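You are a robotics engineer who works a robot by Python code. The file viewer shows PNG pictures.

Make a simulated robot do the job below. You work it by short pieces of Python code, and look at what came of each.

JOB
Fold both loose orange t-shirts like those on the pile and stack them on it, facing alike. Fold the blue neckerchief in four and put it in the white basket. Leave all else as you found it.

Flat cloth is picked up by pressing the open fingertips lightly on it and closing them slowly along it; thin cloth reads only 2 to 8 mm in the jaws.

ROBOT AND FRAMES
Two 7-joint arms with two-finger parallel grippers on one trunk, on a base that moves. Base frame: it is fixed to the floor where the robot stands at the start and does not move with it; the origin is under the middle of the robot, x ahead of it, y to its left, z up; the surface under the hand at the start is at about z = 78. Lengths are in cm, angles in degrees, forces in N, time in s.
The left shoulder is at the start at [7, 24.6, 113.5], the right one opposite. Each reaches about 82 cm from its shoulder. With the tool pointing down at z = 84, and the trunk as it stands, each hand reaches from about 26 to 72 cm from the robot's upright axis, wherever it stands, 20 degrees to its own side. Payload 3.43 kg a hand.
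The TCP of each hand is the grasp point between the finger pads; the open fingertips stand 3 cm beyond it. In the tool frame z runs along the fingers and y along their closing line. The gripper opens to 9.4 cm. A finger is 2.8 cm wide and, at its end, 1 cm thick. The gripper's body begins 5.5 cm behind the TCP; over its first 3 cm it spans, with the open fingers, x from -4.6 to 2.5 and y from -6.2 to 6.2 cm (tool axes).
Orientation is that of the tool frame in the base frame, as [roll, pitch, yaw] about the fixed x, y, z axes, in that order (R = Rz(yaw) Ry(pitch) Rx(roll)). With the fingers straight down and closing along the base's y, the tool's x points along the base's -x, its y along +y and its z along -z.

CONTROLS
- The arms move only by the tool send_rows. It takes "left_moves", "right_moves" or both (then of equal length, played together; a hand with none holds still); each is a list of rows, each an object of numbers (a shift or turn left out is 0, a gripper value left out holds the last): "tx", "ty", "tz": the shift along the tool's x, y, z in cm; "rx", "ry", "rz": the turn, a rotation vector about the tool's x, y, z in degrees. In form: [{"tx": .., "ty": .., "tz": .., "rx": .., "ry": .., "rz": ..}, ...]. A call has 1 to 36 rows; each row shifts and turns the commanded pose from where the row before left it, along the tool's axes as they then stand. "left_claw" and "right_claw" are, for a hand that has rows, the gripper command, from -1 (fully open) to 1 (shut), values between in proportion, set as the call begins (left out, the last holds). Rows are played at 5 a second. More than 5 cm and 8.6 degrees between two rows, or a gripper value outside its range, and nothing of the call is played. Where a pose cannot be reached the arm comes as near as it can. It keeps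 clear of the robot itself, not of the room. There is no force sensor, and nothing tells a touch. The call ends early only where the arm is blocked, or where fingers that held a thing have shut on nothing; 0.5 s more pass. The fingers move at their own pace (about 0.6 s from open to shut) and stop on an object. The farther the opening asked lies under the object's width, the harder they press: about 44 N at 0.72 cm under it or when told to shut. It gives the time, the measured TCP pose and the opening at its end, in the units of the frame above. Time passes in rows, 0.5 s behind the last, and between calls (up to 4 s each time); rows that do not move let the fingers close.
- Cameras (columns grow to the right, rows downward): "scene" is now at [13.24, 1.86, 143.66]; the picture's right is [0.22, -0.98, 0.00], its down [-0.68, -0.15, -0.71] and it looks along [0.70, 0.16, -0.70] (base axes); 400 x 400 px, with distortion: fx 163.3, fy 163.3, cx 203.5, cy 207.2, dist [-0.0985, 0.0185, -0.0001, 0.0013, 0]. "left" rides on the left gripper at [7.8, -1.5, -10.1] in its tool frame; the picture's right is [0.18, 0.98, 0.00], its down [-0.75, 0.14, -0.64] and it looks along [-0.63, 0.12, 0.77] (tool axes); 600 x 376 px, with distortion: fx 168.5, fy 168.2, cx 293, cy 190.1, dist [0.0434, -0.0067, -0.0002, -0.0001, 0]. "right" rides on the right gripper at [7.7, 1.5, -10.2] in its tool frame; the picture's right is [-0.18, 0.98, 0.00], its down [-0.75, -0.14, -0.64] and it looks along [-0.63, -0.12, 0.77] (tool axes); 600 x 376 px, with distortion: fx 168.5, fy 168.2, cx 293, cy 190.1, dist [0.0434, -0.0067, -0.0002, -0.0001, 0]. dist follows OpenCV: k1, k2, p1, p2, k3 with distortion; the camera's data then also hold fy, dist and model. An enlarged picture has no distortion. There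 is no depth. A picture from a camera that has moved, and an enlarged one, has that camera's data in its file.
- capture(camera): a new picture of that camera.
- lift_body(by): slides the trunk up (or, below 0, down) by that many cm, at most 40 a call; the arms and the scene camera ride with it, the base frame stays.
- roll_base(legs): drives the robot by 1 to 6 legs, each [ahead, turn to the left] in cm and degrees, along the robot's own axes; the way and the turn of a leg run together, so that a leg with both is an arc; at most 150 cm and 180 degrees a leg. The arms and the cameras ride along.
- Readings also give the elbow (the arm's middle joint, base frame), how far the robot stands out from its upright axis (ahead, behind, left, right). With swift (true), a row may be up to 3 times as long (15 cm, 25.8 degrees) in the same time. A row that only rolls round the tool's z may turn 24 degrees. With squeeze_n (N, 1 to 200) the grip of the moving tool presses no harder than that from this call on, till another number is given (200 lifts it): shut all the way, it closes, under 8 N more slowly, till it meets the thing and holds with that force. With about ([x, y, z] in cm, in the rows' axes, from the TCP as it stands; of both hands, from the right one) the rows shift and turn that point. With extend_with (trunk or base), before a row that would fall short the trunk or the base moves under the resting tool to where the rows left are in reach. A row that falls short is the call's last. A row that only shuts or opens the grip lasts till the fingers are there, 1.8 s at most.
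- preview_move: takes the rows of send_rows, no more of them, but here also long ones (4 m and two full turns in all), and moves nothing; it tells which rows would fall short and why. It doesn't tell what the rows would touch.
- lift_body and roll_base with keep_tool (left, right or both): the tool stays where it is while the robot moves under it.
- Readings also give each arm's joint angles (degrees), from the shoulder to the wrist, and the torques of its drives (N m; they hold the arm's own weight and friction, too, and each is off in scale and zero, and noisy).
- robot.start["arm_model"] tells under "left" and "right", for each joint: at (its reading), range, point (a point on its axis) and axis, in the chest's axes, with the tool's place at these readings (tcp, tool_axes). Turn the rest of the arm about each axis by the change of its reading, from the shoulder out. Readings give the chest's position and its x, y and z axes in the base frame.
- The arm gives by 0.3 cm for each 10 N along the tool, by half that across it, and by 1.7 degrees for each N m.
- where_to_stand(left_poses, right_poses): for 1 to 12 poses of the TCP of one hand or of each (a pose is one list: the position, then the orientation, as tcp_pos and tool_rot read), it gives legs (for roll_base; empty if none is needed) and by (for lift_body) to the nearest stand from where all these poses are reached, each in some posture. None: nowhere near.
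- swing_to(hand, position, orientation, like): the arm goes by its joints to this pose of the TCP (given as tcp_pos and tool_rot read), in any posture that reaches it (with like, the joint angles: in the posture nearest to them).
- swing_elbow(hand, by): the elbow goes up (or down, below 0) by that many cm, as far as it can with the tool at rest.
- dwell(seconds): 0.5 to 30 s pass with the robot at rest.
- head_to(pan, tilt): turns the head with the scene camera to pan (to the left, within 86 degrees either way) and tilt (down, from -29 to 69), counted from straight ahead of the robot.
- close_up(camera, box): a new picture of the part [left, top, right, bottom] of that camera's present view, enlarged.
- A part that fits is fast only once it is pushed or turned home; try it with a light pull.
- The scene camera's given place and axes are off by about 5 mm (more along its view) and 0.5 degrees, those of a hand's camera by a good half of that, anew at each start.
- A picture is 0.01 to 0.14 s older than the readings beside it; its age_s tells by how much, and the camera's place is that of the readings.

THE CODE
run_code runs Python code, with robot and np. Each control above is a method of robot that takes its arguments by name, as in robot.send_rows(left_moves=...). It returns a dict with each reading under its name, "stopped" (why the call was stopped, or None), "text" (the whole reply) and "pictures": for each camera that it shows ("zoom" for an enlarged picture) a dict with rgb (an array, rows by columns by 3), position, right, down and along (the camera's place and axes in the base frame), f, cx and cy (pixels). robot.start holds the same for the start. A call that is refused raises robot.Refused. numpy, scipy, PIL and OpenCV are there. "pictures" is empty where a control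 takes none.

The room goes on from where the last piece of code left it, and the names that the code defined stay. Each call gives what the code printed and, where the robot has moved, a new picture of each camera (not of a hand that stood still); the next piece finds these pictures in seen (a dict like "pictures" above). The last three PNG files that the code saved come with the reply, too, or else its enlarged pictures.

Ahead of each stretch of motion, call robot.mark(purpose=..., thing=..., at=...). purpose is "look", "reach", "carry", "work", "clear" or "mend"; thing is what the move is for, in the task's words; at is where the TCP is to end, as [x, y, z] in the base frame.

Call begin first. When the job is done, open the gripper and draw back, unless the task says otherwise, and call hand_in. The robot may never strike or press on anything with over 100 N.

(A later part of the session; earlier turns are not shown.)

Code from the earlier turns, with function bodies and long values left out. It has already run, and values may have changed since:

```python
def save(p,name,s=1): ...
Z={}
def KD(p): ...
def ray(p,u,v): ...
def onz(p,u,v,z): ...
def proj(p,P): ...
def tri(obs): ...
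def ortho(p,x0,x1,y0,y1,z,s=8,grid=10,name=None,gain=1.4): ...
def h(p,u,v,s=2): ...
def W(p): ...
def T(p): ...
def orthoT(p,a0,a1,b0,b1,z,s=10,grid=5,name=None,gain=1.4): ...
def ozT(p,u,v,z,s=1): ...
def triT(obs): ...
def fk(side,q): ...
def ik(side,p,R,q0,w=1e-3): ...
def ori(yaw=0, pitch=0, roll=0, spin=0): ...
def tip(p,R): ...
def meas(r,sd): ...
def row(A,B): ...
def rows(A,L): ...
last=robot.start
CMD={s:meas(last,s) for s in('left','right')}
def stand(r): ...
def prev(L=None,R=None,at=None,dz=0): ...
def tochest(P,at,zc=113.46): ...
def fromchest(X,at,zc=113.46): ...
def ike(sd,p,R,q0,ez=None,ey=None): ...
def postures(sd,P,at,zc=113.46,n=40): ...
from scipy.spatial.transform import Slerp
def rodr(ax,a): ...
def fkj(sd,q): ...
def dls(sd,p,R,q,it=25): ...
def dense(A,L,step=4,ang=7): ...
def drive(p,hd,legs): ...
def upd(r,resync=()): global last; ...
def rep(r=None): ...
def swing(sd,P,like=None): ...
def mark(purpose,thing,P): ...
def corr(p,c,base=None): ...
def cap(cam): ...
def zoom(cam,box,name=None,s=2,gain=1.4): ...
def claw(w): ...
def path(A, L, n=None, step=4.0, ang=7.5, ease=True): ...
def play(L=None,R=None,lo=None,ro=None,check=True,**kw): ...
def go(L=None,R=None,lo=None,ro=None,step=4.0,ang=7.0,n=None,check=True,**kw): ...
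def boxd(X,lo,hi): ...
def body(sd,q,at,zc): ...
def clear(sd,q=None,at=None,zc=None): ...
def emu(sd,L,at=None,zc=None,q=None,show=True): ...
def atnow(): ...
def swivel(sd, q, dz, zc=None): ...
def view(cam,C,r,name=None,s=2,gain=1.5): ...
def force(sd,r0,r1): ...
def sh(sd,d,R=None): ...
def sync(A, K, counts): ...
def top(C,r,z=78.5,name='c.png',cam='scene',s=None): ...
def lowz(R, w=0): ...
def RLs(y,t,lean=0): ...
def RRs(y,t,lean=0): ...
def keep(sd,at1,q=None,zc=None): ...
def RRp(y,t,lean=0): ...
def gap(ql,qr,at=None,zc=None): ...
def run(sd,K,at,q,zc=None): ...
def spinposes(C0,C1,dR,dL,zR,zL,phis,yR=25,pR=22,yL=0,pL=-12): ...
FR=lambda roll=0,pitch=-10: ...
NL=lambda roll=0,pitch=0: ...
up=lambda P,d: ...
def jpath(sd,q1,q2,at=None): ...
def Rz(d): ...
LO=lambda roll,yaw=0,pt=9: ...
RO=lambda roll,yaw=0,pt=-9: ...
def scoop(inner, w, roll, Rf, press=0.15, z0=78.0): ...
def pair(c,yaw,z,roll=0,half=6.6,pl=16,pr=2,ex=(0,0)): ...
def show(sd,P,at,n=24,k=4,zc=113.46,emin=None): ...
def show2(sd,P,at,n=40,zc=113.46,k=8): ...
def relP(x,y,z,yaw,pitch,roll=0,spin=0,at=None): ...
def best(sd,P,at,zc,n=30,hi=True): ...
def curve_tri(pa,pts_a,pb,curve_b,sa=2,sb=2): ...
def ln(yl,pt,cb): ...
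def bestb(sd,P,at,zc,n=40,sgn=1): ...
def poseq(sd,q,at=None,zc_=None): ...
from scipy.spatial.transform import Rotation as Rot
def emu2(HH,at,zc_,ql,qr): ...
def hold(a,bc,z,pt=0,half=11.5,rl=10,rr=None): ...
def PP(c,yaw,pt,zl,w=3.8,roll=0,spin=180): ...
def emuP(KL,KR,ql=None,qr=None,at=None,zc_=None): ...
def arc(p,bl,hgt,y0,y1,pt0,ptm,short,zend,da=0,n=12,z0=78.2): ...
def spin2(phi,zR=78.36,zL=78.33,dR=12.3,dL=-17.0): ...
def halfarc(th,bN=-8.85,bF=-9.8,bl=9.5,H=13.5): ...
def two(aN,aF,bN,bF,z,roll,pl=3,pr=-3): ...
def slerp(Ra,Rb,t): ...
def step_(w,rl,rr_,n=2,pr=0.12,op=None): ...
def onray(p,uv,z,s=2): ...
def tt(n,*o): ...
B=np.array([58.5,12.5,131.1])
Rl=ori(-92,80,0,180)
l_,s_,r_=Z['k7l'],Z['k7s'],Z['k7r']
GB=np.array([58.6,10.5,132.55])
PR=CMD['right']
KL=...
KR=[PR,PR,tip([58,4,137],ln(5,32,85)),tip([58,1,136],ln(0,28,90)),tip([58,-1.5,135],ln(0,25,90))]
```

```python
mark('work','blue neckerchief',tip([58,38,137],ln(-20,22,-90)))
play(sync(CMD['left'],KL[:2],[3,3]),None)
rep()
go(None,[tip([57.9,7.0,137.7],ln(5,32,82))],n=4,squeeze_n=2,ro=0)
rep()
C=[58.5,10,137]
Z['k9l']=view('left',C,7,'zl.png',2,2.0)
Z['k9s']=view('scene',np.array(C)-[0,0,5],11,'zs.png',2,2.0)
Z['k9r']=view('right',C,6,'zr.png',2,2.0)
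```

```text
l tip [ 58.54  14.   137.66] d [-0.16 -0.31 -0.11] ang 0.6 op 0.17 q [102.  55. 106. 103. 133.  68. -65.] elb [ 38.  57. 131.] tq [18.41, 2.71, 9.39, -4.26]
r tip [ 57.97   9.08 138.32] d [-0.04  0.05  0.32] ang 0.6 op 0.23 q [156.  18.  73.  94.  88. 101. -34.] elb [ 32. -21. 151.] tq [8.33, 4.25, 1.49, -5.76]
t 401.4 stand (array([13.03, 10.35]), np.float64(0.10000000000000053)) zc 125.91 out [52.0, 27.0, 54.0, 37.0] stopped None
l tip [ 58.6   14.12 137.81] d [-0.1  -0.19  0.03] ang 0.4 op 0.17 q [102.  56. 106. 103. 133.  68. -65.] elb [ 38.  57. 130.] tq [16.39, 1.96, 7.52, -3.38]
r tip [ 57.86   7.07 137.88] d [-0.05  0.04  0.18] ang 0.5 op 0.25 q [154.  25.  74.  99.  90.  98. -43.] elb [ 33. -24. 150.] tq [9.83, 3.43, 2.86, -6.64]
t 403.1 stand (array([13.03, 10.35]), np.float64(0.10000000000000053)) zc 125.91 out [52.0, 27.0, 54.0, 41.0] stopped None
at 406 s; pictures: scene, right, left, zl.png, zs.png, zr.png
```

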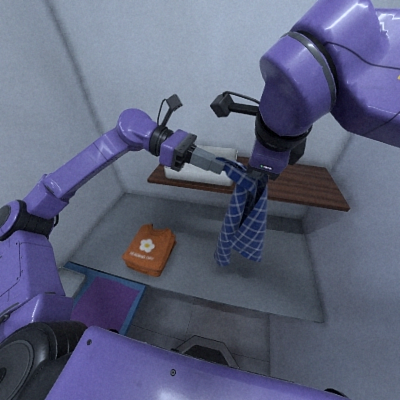

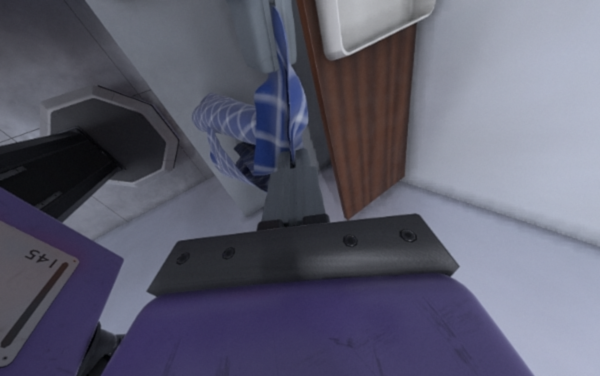

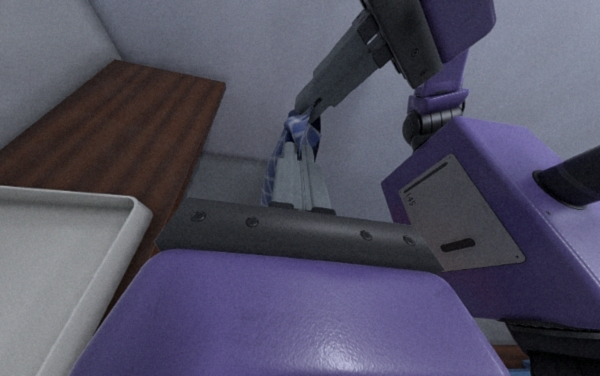

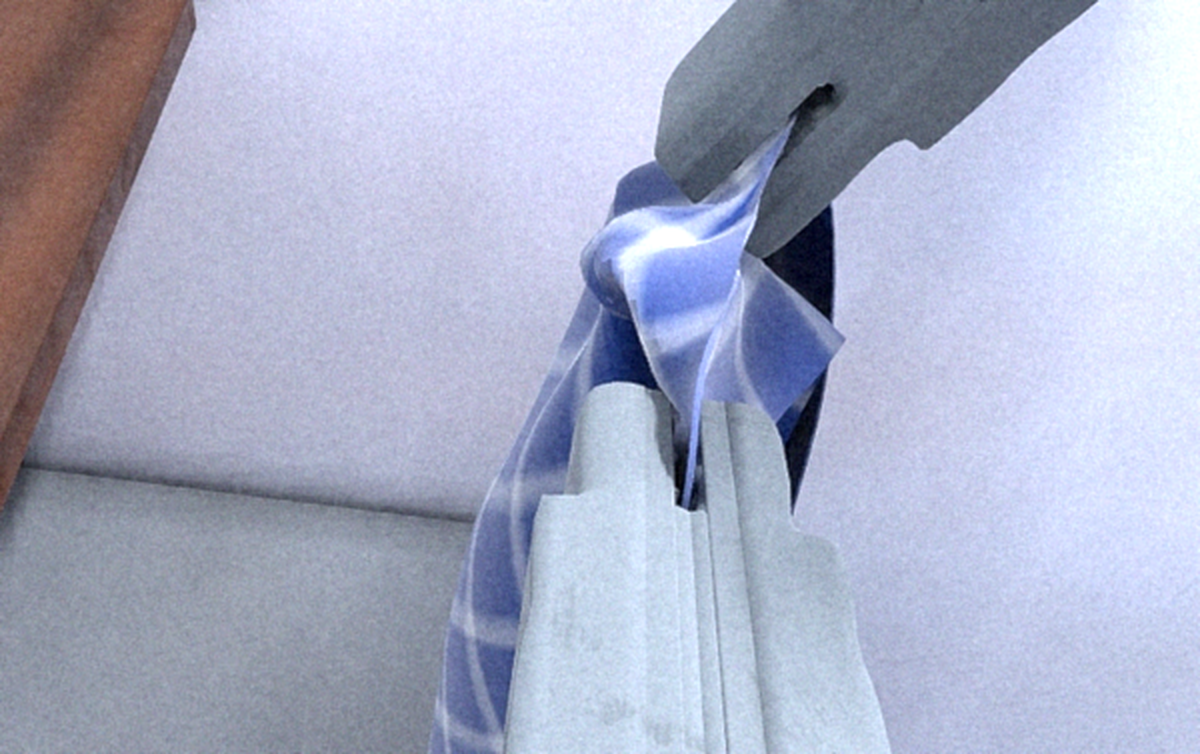

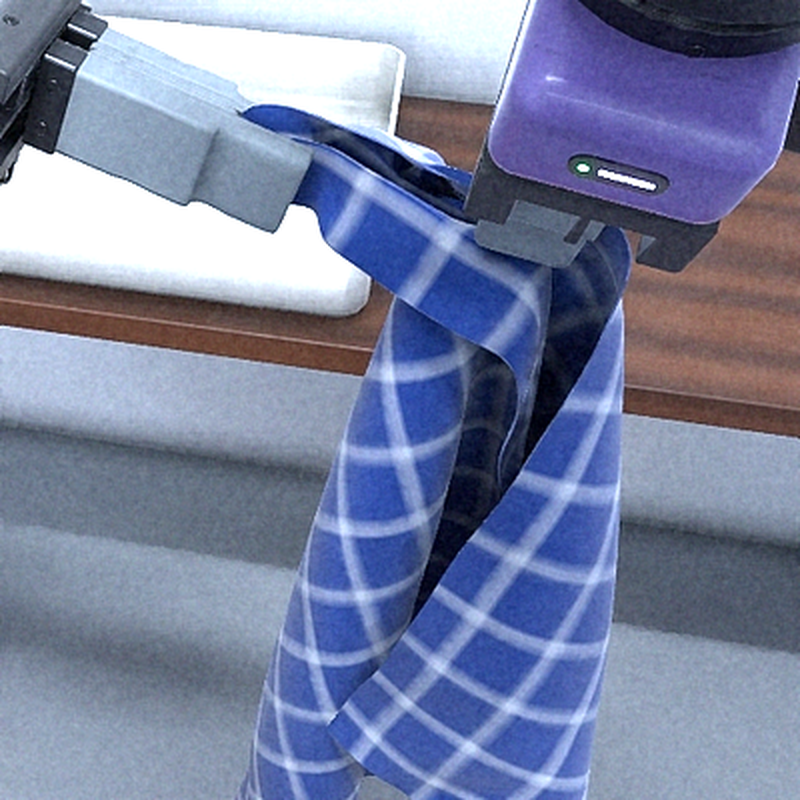

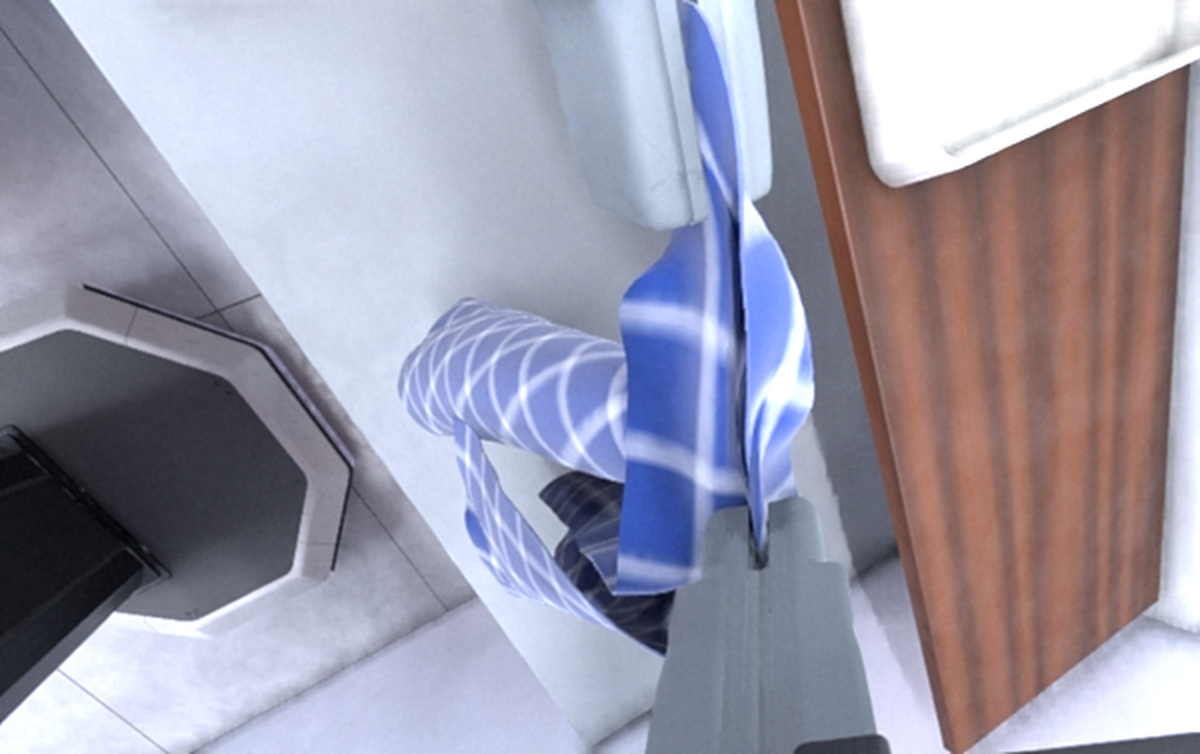

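```python
go([tip([58.5,21,138],ori(-90,58,0,180))],None,n=9)
rep()
C=[58.5,13,137]
Z['k9l']=view('left',C,9,'zl.png',2,2.0)
Z['k9s']=view('scene',np.array(C)-[0,0,9],14,'zs.png',2,2.0)
Z['k9r']=view('right',[58.5,9,137],6,'zr.png',2,2.0)
```

```text
l tip [ 58.45  20.94 138.06] d [-0.07 -0.06  0.06] ang 0.2 op 0.17 q [112.  59. 102.  98. 120.  88. -66.] elb [ 36.  58. 133.] tq [15.76, 0.08, 6.85, -2.81]
r tip [ 57.82   7.04 137.85] d [-0.09  0.03  0.15] ang 0.3 op 0.21 q [154.  25.  74.  99.  90.  98. -43.] elb [ 33. -24. 150.] tq [9.83, 2.75, 3.33, -7.12]
t 408.0 stand (array([13.03, 10.35]), np.float64(0.10000000000000053)) zc 125.91 out [51.0, 27.0, 55.0, 41.0] stopped None
at 411 s; pictures: scene, left, zl.png, zs.png, zr.png
```

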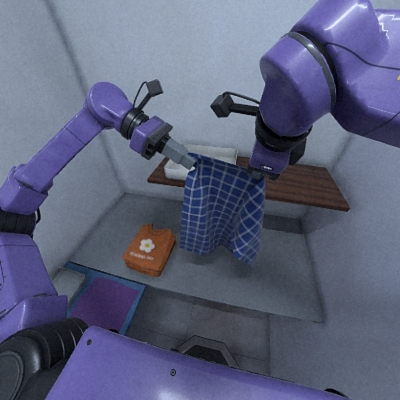

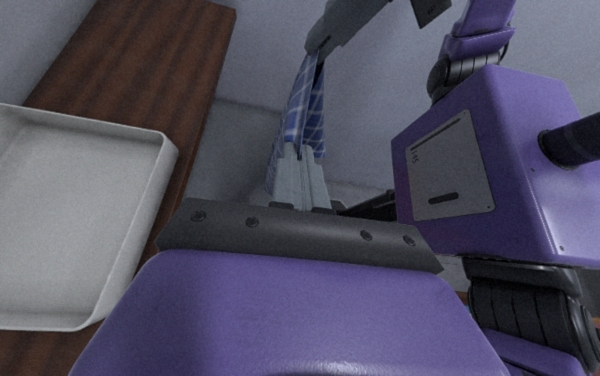

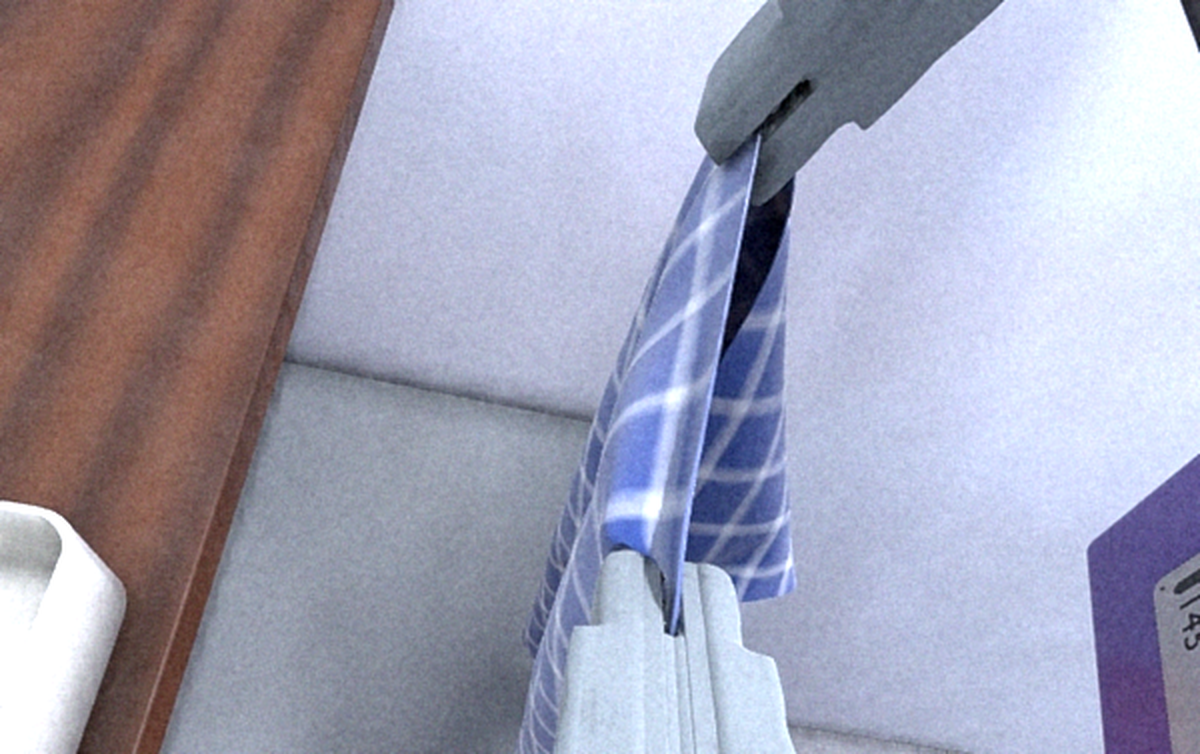

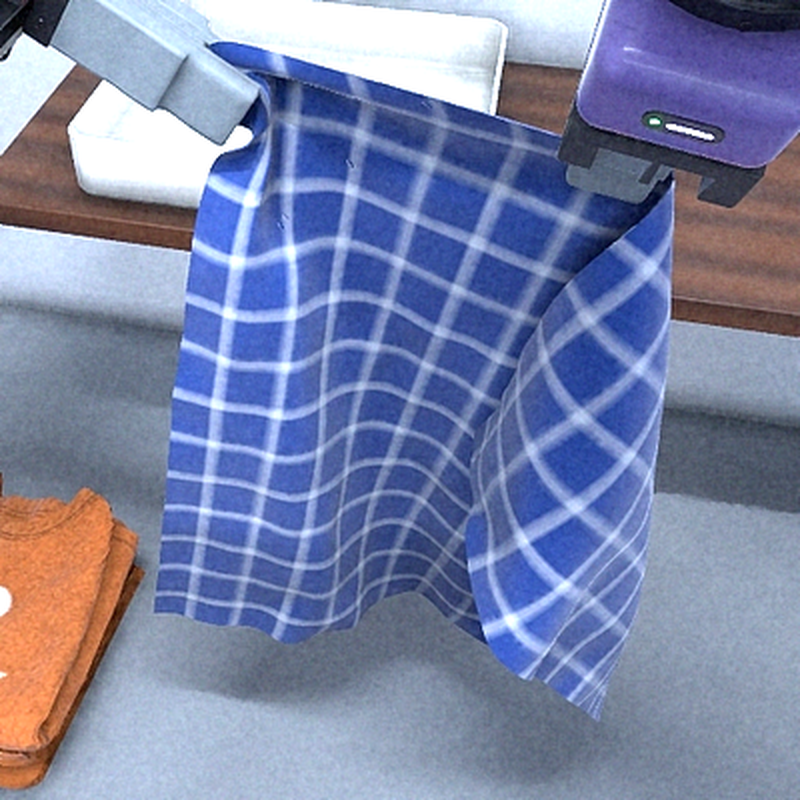

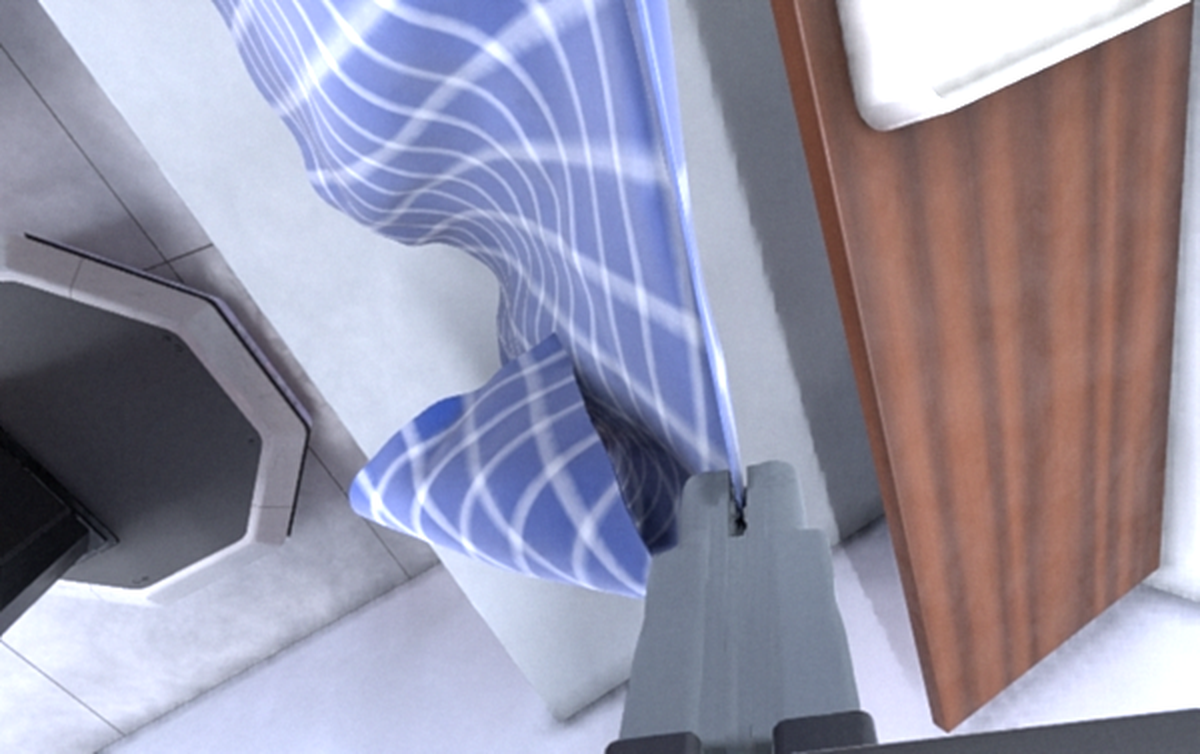

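```python
def rolled(roll,pitch,yaw=0):  # right hand, camera toward +b/up, fingers tilted toward +b by roll, leaning ahead by pitch
    return ori(yaw,pitch,roll,90)
print(np.round(rolled(0,30),2),np.round(CMD['right'][1],2))
for yw,pt in ((70,78),(60,78),(50,78)):
    Rv=ori(yw,pt,0,180); Rm=slerp(CMD['right'],(np.zeros(3),Rv),0.5)[1] if 0 else Slerp([0,1],Rot.from_matrix([CMD['right'][1],Rv]))(0.5).as_matrix()
    KL=[tip([60,25,141],ln(-70,38,-90)),tip([62,26,143],ln(-25,25,-100)),tip([62,26,146],ln(-25,28,-100)),tip([62,26,148],ln(-25,30,-100))]
    KR=[tip([59,15,131.5],Rm),tip([61.3,24.3,129.3],Rv),tip([61,23,122],Rv),tip([60.5,22,115],Rv)]
    emuP(KL,KR); print()
```

```text
[[-0.    0.87  0.5 ]
 [ 1.    0.    0.  ]
 [-0.    0.5  -0.87]] [[ 0.11  0.84  0.53]
 [ 0.99 -0.15  0.05]
 [ 0.12  0.52 -0.85]]
[ 60.  25. 141.] [129.  52.  95.  91.  97. 106. -72.] | [ 59.  15. 132.] [132.  38.  83. 114.  90.  60. -10.] gap 11.4 shelf 33.4 26.8 wall 0.4 [0.0, 0.0]
[ 62.  26. 143.] [142.  40.  84.  85.  78. 120. -91.] | [ 61.  24. 129.] [106.  34.  87. 114.  65.  18.  31.] gap 12.1 shelf 37.6 18.0 wall 1.8 [0.0, 0.0]
[ 62.  26. 146.] [144.  38.  84.  81.  78. 120. -93.] | [ 61.  23. 122.] [ 92.  38.  89. 117.  47.  17.  37.] gap 21.5 shelf 40.5 14.6 wall 0.4 [0.0, 0.0]
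[ 62.  26. 148.] [146.  37.  85.  78.  78. 120. -94.] | [ 60.  22. 115.] [ 79.  40.  91. 118.  35.  16.  37.] gap 29.2 shelf 42.0 13.8 wall -0.4 [0.0, 0.0]

[ 60.  25. 141.] [129.  52.  95.  91.  97. 106. -72.] | [ 59.  15. 132.] [134.  37.  82. 116.  85.  60.  -1.] gap 11.3 shelf 33.4 27.4 wall 0.8 [0.0, 0.0]
[ 62.  26. 143.] [142.  40.  84.  85.  78. 120. -91.] | [ 61.  24. 129.] [106.  33.  88. 118.  34.  32.  58.] gap 11.6 shelf 37.6 19.7 wall 2.6 [0.0, 0.0]
[ 62.  26. 146.] [144.  38.  84.  81.  78. 120. -93.] | [ 61.  23. 122.] [ 94.  36.  88. 122.  17.  33.  62.] gap 20.9 shelf 40.5 16.5 wall 1.2 [0.0, 0.0]
[ 62.  26. 148.] [146.  37.  85.  78.  78. 120. -94.] | [ 60.  22. 115.] [ 80.  38.  88. 123.   3.  31.  64.] gap 28.7 shelf 42.0 15.9 wall 0.3 [0.0, 0.0]

[ 60.  25. 141.] [129.  52.  95.  91.  97. 106. -72.] | [ 59.  15. 132.] [137.  35.  80. 118.  79.  61.   8.] gap 11.1 shelf 33.4 28.0 wall 1.5 [0.0, 0.0]
[ 62.  26. 143.] [142.  40.  84.  85.  78. 120. -91.] | [ 61.  24. 129.] [113.  29.  84. 121.  20.  47.  72.] gap 11.3 shelf 37.6 21.3 wall 4.4 [0.0, 0.0]
[ 62.  26. 146.] [144.  38.  84.  81.  78. 120. -93.] | [ 61.  23. 122.] [103.  31.  80. 125.   3.  49.  77.] gap 20.2 shelf 40.5 18.4 wall 3.3 [0.0, 0.0]
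[ 62.  26. 148.] [146.  37.  85.  78.  78. 120. -94.] | [ 60.  22. 115.] [ 92.  33.  77. 126. -13.  50.  80.] gap 27.6 shelf 42.0 17.9 wall 2.6 [0.0, 0.0]
at 411 s; pictures: none, as the robot has not moved
```

```python
def mid(Ra,Rb,t=0.5): return Slerp([0,1],Rot.from_matrix([Ra,Rb]))(t).as_matrix()
for yw,pt,a_,b_,z_ in ((55,78,62,28,134),(55,78,66,28,134),(45,78,64,26,135),(62,75,66,30,134)):
    Rv=ori(yw,pt,0,180); Rm=mid(CMD['right'][1],Rv)
    KL=[tip([(58+a_)/2+1,b_-0.5,144],ln(-65,42,-90)),tip([a_+1,b_+1.8,z_+13.5],ln(-30,35,-100)),tip([a_+2,b_+9,z_+19],ln(-40,45,-100))]
    KR=[tip([(58+a_)/2,b_-10.5,134.5],Rm),tip([a_,b_,z_],Rv),tip([a_-2,b_-5,z_-8],mid(Rm,Rv,.6))]
    emuP(KL,KR); print()
```

```text
[ 61.  28. 144.] [130.  54.  96.  87.  96. 107. -75.] | [ 60.  18. 134.] [136.  30.  83. 109.  85.  63.   0.] gap 11.2 shelf 35.8 29.3 wall 3.9 [0.0, 0.0]
[ 63.  30. 148.] [143.  46.  88.  82.  78. 115. -94.] | [ 62.  28. 134.] [116.  23.  87. 111.  35.  38.  64.] gap 11.5 shelf 40.6 22.9 wall 7.1 [0.0, 0.0]
[ 64.  37. 153.] [ 143.   50.   90.   70.   82.  116. -105.] | [ 60.  23. 126.] [122.  29.  78. 121.  43.  40.  53.] gap 26.3 shelf 43.6 21.2 wall 4.1 [0.0, 0.0]

[ 63.  28. 144.] [129.  51.  95.  83.  96. 107. -78.] | [ 62.  18. 134.] [135.  29.  82. 105.  85.  62.  -3.] gap 11.2 shelf 35.1 28.1 wall 4.3 [0.0, 0.0]
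[ 67.  30. 148.] [140.  41.  86.  74.  79. 113. -97.] | [ 66.  28. 134.] [114.  22.  87. 103.  41.  33.  57.] gap 11.5 shelf 38.7 20.2 wall 7.8 [0.0, 0.0]
[ 68.  37. 153.] [ 141.   44.   88.   60.   83.  114. -109.] | [ 64.  23. 126.] [119.  28.  77. 114.  49.  36.  46.] gap 26.7 shelf 41.8 18.0 wall 4.6 [0.0, 0.0]

[ 62.  26. 144.] [130.  51.  96.  86.  97. 105. -73.] | [ 61.  16. 134.] [138.  32.  81. 111.  81.  64.   5.] gap 10.9 shelf 35.4 29.2 wall 3.1 [0.0, 0.0]
[ 65.  28. 148.] [143.  40.  86.  76.  79. 114. -94.] | [ 64.  26. 135.] [122.  22.  84. 111.  31.  48.  70.] gap 10.9 shelf 40.5 23.6 wall 7.6 [0.0, 0.0]
[ 66.  35. 154.] [ 143.   44.   89.   63.   83.  114. -105.] | [ 62.  21. 127.] [126.  29.  75. 121.  39.  47.  59.] gap 26.1 shelf 43.6 21.4 wall 4.2 [0.0, 0.0]

[ 63.  30. 144.] [130.  53.  95.  82.  95. 109. -81.] | [ 62.  20. 134.] [133.  25.  84. 100.  89.  63.  -8.] gap 10.9 shelf 35.1 27.9 wall 6.2 [0.0, 0.0]
[ 67.  32. 148.] [ 140.   43.   86.   73.   77.  114. -100.] | [ 66.  30. 134.] [114.  19.  87.  96.  65.  26.  36.] gap 11.2 shelf 38.7 19.8 wall 9.3 [0.0, 0.0]
[ 68.  39. 153.] [ 141.   45.   88.   58.   82.  116. -113.] | [ 64.  25. 126.] [118.  25.  79. 108.  65.  33.  30.] gap 26.5 shelf 41.8 17.4 wall 6.0 [0.0, 0.0]
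at 411 s; pictures: none, as the robot has not moved
```

```python
Rv=ori(60,76,0,180); Rm=mid(CMD['right'][1],Rv)
KL=[tip([62,29.5,143.5],ln(-65,42,-90)),tip([65,31,148.3],ln(-30,35,-100))]
KR=[tip([61,19,134.5],Rm),tip([64,29,134],Rv)]
emuP(KL,KR)
PL_,PR_=sync(CMD['left'],KL,[7,7]),sync(CMD['right'],KR,[7,7])
print([round(float(np.linalg.norm((a_[0]+3*a_[1][:,2])-(b_[0]+3*b_[1][:,2]))),1) for a_,b_ in zip(PL_,PR_)])
mark('work','blue neckerchief',KR[-1])
play(PL_,PR_,squeeze_n=25)
rep()
C=np.array([64,29,134.])
Z['k9l']=view('left',C,9,'zl.png',2,2.0)
Z['k9s']=view('scene',C-[0,0,3],16,'zs.png',2,2.0)
Z['k9r']=view('right',C,7,'zr.png',2,2.0)
```

```text
[ 62.  30. 144.] [129.  55.  96.  85.  95. 108. -79.] | [ 61.  19. 134.] [134.  27.  83. 103.  88.  63.  -5.] gap 11.1 shelf 35.0 28.5 wall 5.4 [0.0, 0.0]
[ 65.  31. 148.] [142.  43.  87.  76.  77. 116. -98.] | [ 64.  29. 134.] [115.  22.  87. 103.  53.  30.  49.] gap 12.1 shelf 40.3 21.2 wall 7.9 [0.0, 0.0]
[14.0, 14.0, 14.1, 14.2, 14.2, 14.1, 13.9, 13.6, 13.4, 13.4, 13.5, 13.8, 14.1, 14.5]
l tip [ 64.96  30.95 148.01] d [-0.04 -0.07 -0.28] ang 0.5 op 0.19 q [142.  44.  86.  77.  77. 116. -98.] elb [ 34.  53. 144.] tq [19.26, -1.59, 8.14, -5.78]
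r tip [ 63.88  28.92 134.78] d [-0.12 -0.1   0.72] ang 1.0 op 0.17 q [114.  21.  88. 103.  52.  30.  49.] elb [ 46. -22. 137.] tq [9.98, -0.63, 2.17, -1.85]
t 414.8 stand (array([13.03, 10.35]), np.float64(0.10000000000000053)) zc 125.92 out [53.0, 27.0, 49.0, 38.0] stopped None
at 417 s; pictures: scene, right, left, zl.png, zs.png, zr.png
```

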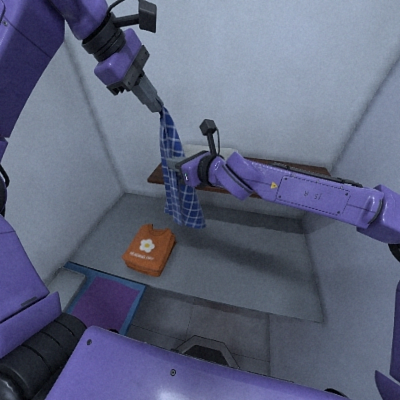

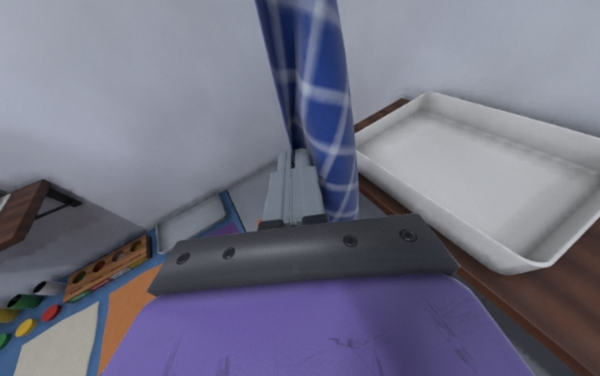

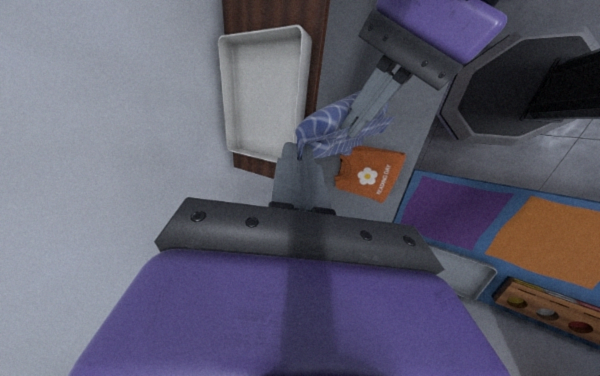

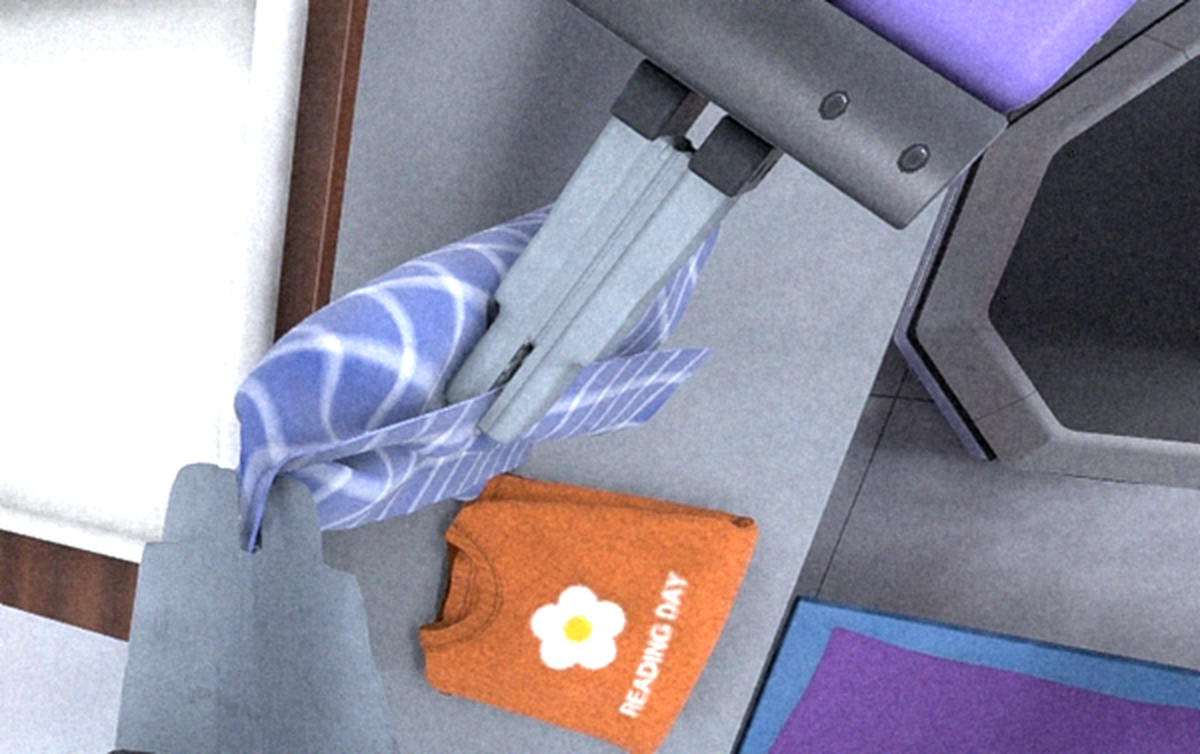

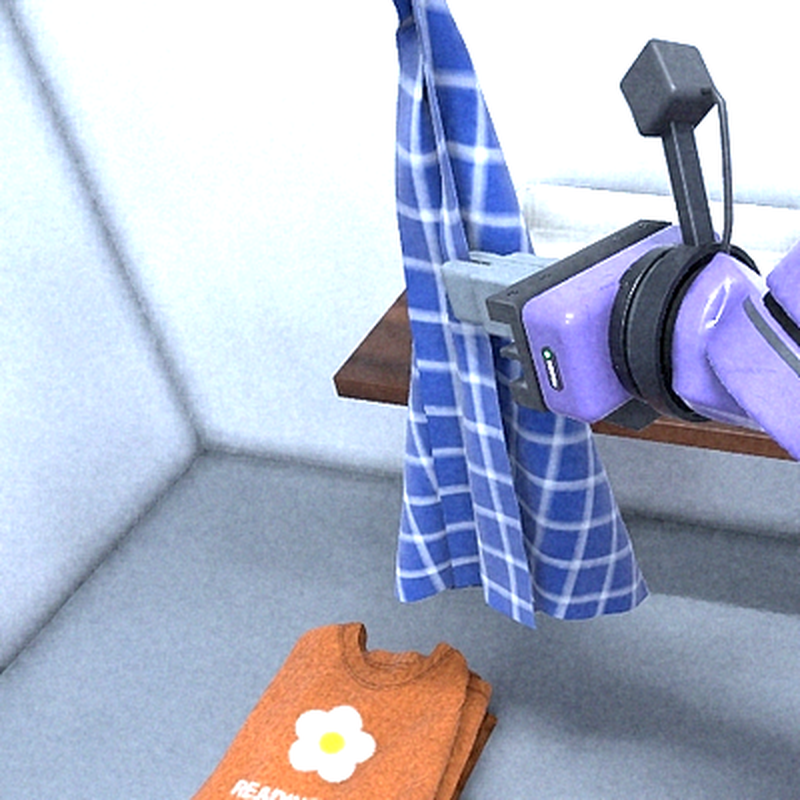

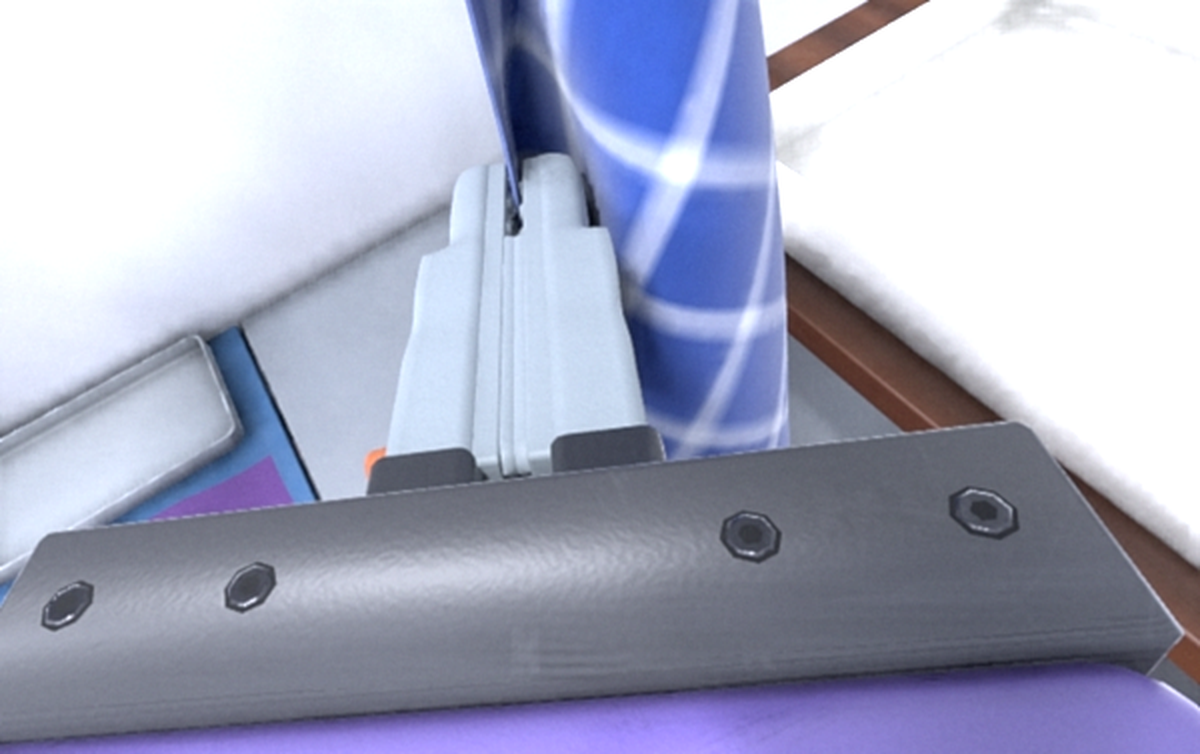

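```python
s_,l_=Z['k9s'],Z['k9l']
A=tt('A',(s_,535,628),(l_,712,350))
tt('A2',(s_,484,597),(l_,645,420))
tt('D',(s_,401,601),(l_,470,498))
tt('C',(s_,648,597),(l_,718,228))
Z['kas']=view('scene',[63,28,122],9,'zs.png',2,2.0)
Z['kal']=view('left',[63,28,124],8,'zl.png',2,2.0)
```

```text
A [ 58.6  26.1 114.1] [0.43 0.43]
A2 [ 60.4  29.7 114.2] [0.09 0.09]
D [ 68.9  38.6 103.1] [2.48 2.48]
C [ 60.1  20.3 116.4] [1.58 1.58]
at 420 s; pictures: zs.png, zl.png
```

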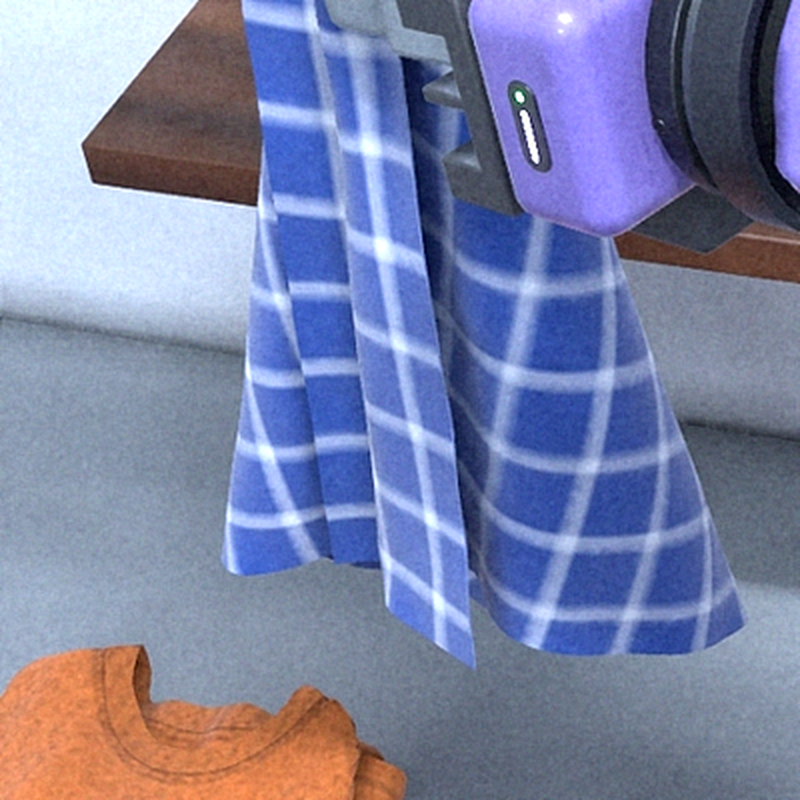

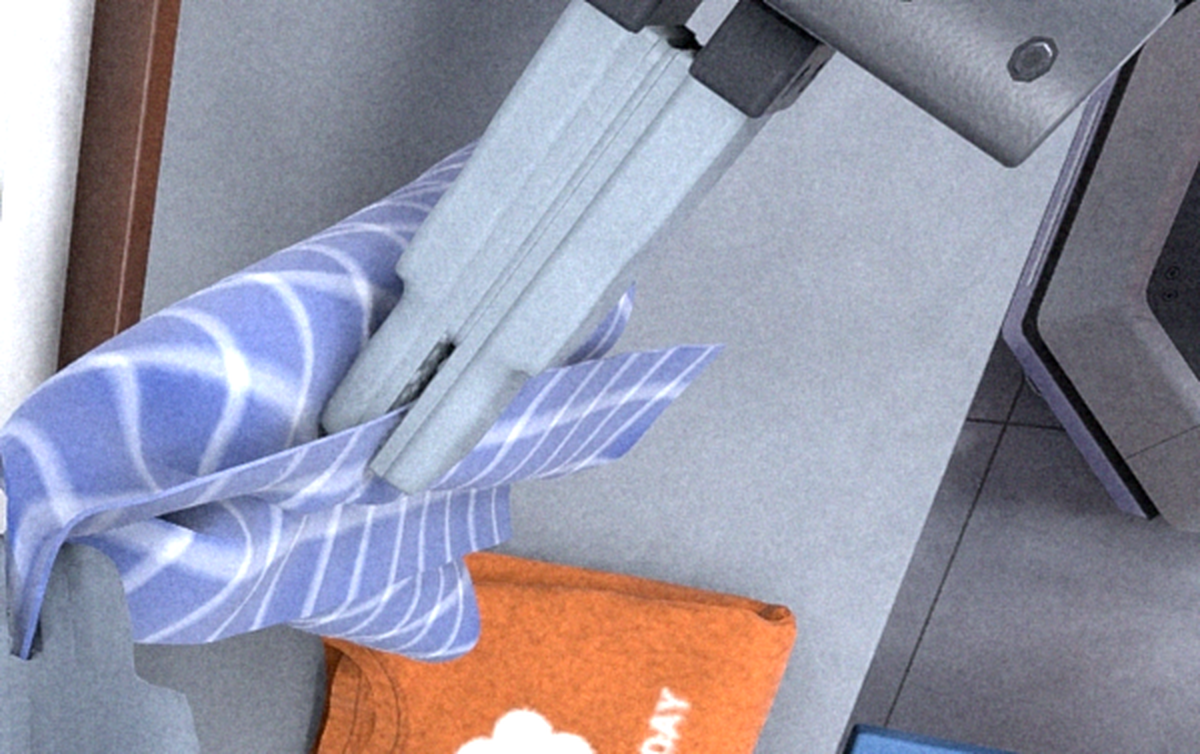

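```python
P1=tip(np.array([64,29,134.3])+1.6*Rv[:,2]-[0,0,0.8],Rv)
go(None,[P1],ro=1.6,n=4)
rep()
Z['kas']=view('scene',[63,28,126],13,'zs.png',2,2.0)
Z['kal']=view('left',[63,28,124],8,'zl.png',2,2.0)
Z['kar']=view('right',[64,29,134],6,'zr.png',2,1.8)
```

```text
l tip [ 64.94  31.01 148.31] d [-0.07  0.01  0.  ] ang 0.2 op 0.17 q [142.  44.  86.  76.  77. 116. -98.] elb [ 34.  53. 144.] tq [13.72, -2.64, 4.94, -2.67]
r tip [ 64.74  30.32 133.29] d [-0.03 -0.03  0.19] ang 0.4 op 1.58 q [113.  18.  87. 100.  52.  29.  48.] elb [ 46. -21. 137.] tq [14.54, 1.52, 8.33, -4.02]
t 421.5 stand (array([13.03, 10.35]), np.float64(0.10000000000000053)) zc 125.92 out [53.0, 27.0, 49.0, 36.0] stopped None
at 424 s; pictures: scene, right, zs.png, zl.png, zr.png
```

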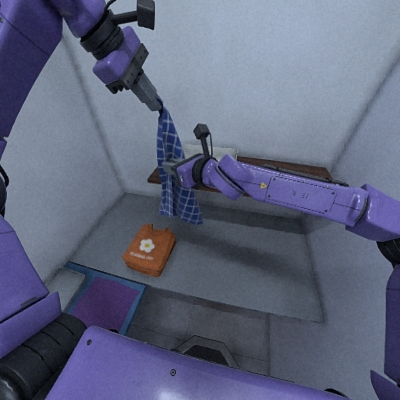

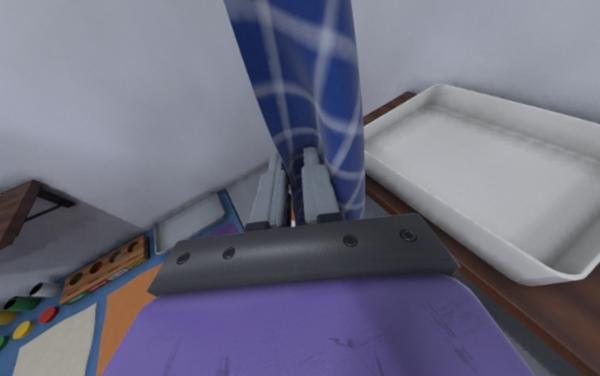

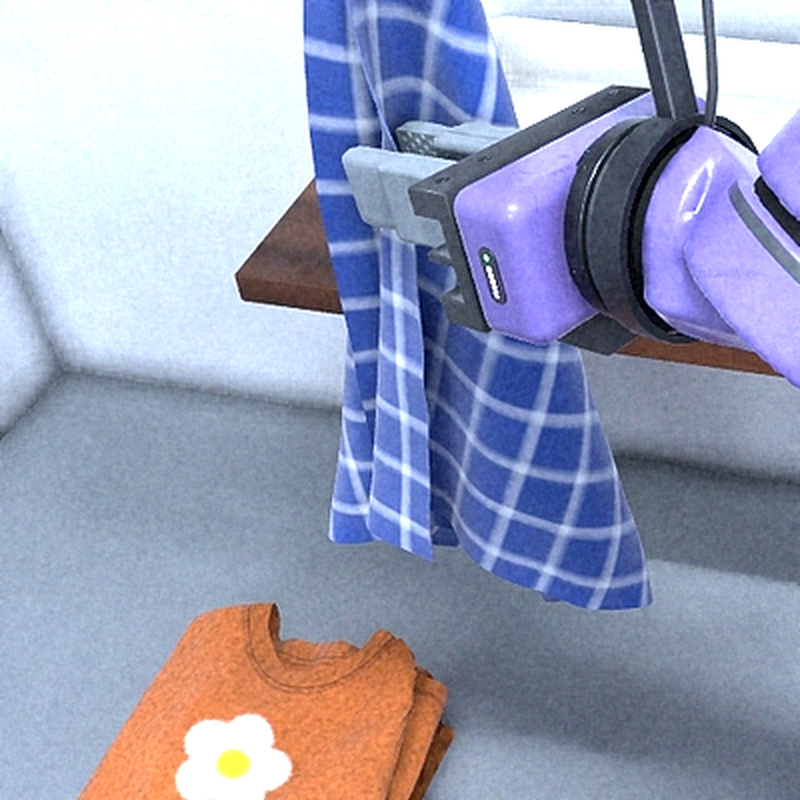

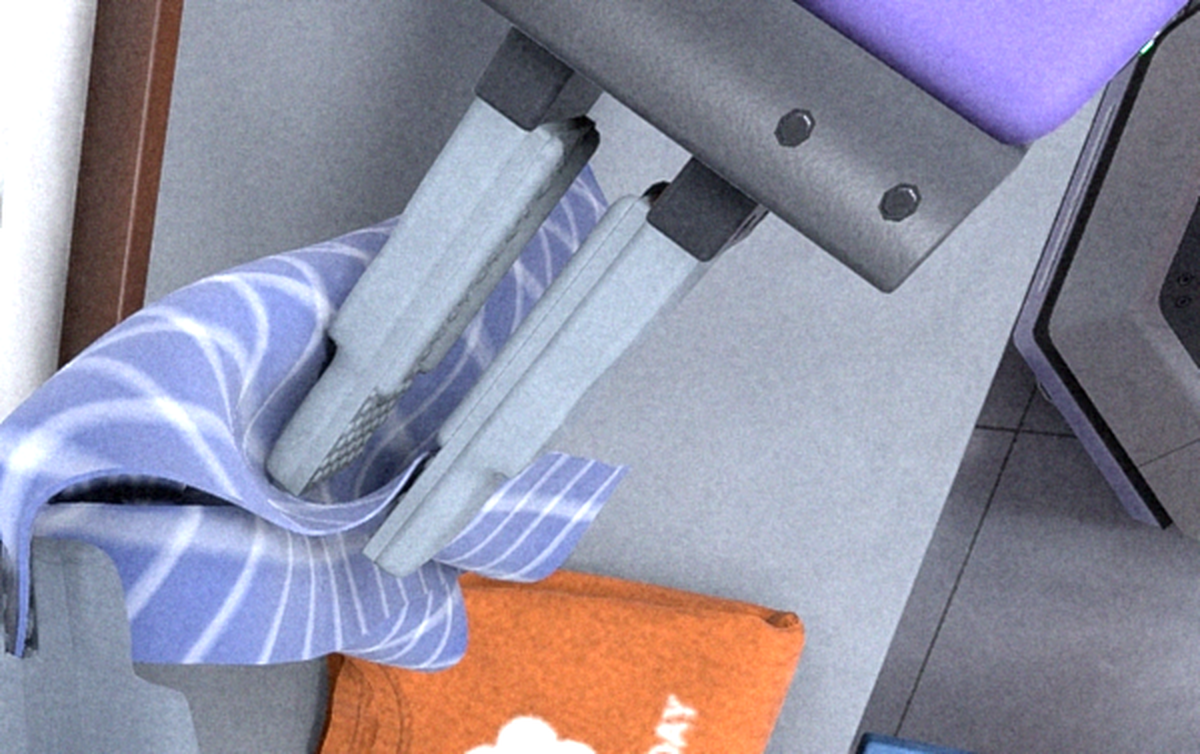

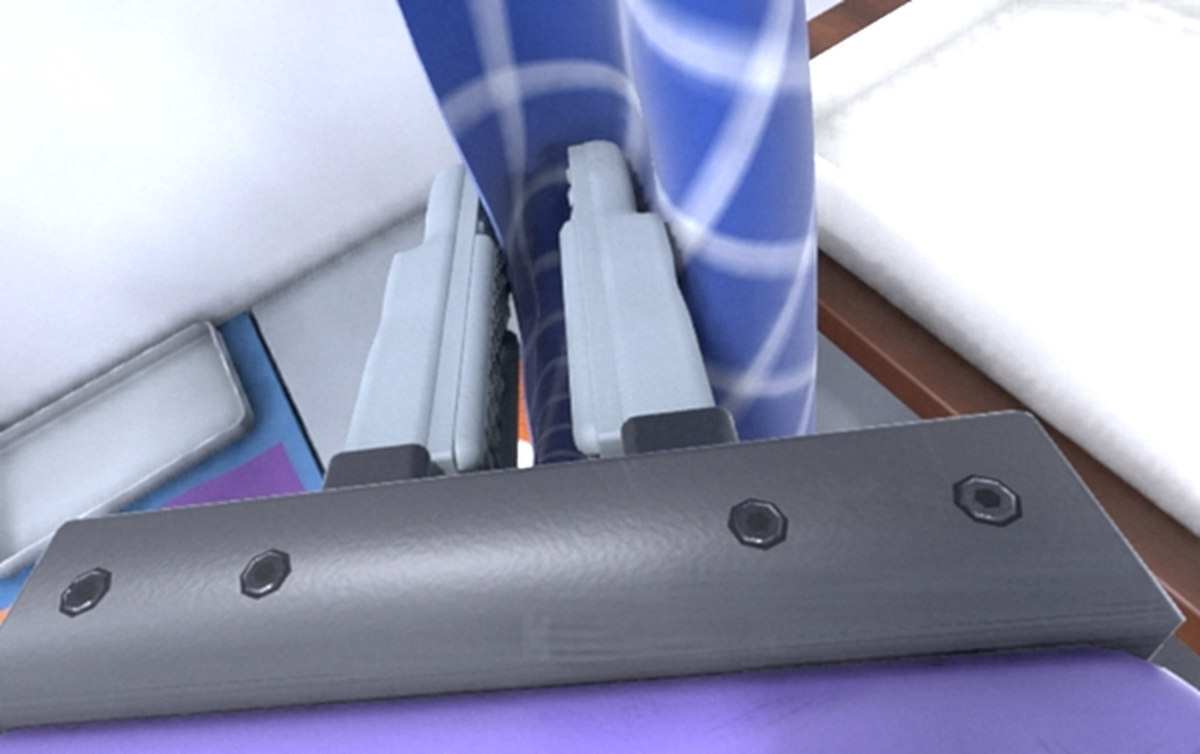

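```python
s_,l_=Z['kas'],Z['kal']
A=tt('A',(s_,432,560),(l_,628,465))
tt('A1',(s_,404,543),(l_,597,511))
tt('A2',(s_,368,530),(l_,545,580))
KL=[tip([65,31.5,151],ln(-30,38,-100)),tip([65,32,154],ln(-30,40,-100))]
KR=[tip([63.8,31,128],Rv),tip([62.5,32,122],Rv)]
emuP(KL,KR)
```

```text
A [ 60.4  29.8 114.8] [0.09 0.09]
A1 [ 60.9  31.3 115.1] [0.04 0.04]
A2 [ 62.   33.7 114.4] [0.07 0.07]
[ 65.  31. 151.] [ 144.   42.   87.   72.   77.  116. -100.] | [ 64.  31. 128.] [105.  18.  87. 104.  35.  32.  57.] gap 17.4 shelf 42.4 17.1 wall 9.4 [0.0, 0.0]
[ 65.  32. 154.] [ 146.   39.   87.   65.   77.  118. -104.] | [ 62.  32. 122.] [ 96.  17.  87. 107.  19.  36.  62.] gap 24.5 shelf 44.9 15.2 wall 10.1 [0.0, 0.0]
at 424 s; pictures: none, as the robot has not moved
```

```python
Rv2=ori(65,78,0,180)
KR=[tip([63.1,31.7,127.8],mid(Rv,Rv2)),tip([61.3,32.8,122],Rv2)]
mark('reach','blue neckerchief',KR[-1])
play(sync(CMD['left'],KL,[5,6]),sync(CMD['right'],KR,[5,6]),ro=2.0)
rep()
C=np.array([61.3,32.8,122])
Z['kbs']=view('scene',C+[0,0,3],11,'zs.png',2,2.0)
Z['kbl']=view('left',C,7,'zl.png',2,2.0)
Z['kbr']=view('right',C,6,'zr.png',2,1.8)
```

```text
l tip [ 64.91  32.03 154.07] d [-0.09  0.03  0.06] ang 0.2 op 0.17 q [ 146.   40.   86.   66.   77.  118. -104.] elb [ 34.  51. 146.] tq [13.05, -2.33, 3.73, -2.05]
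r tip [ 61.22  32.77 122.18] d [-0.07 -0.03  0.19] ang 0.3 op 1.98 q [ 93.  17.  89. 106.  21.  30.  59.] elb [ 48. -20. 127.] tq [15.71, -0.43, 8.66, -1.38]
t 426.8 stand (array([13.03, 10.35]), np.float64(0.10000000000000053)) zc 125.92 out [53.0, 27.0, 47.0, 35.0] stopped None
at 428 s; pictures: scene, right, left, zs.png, zl.png, zr.png
```

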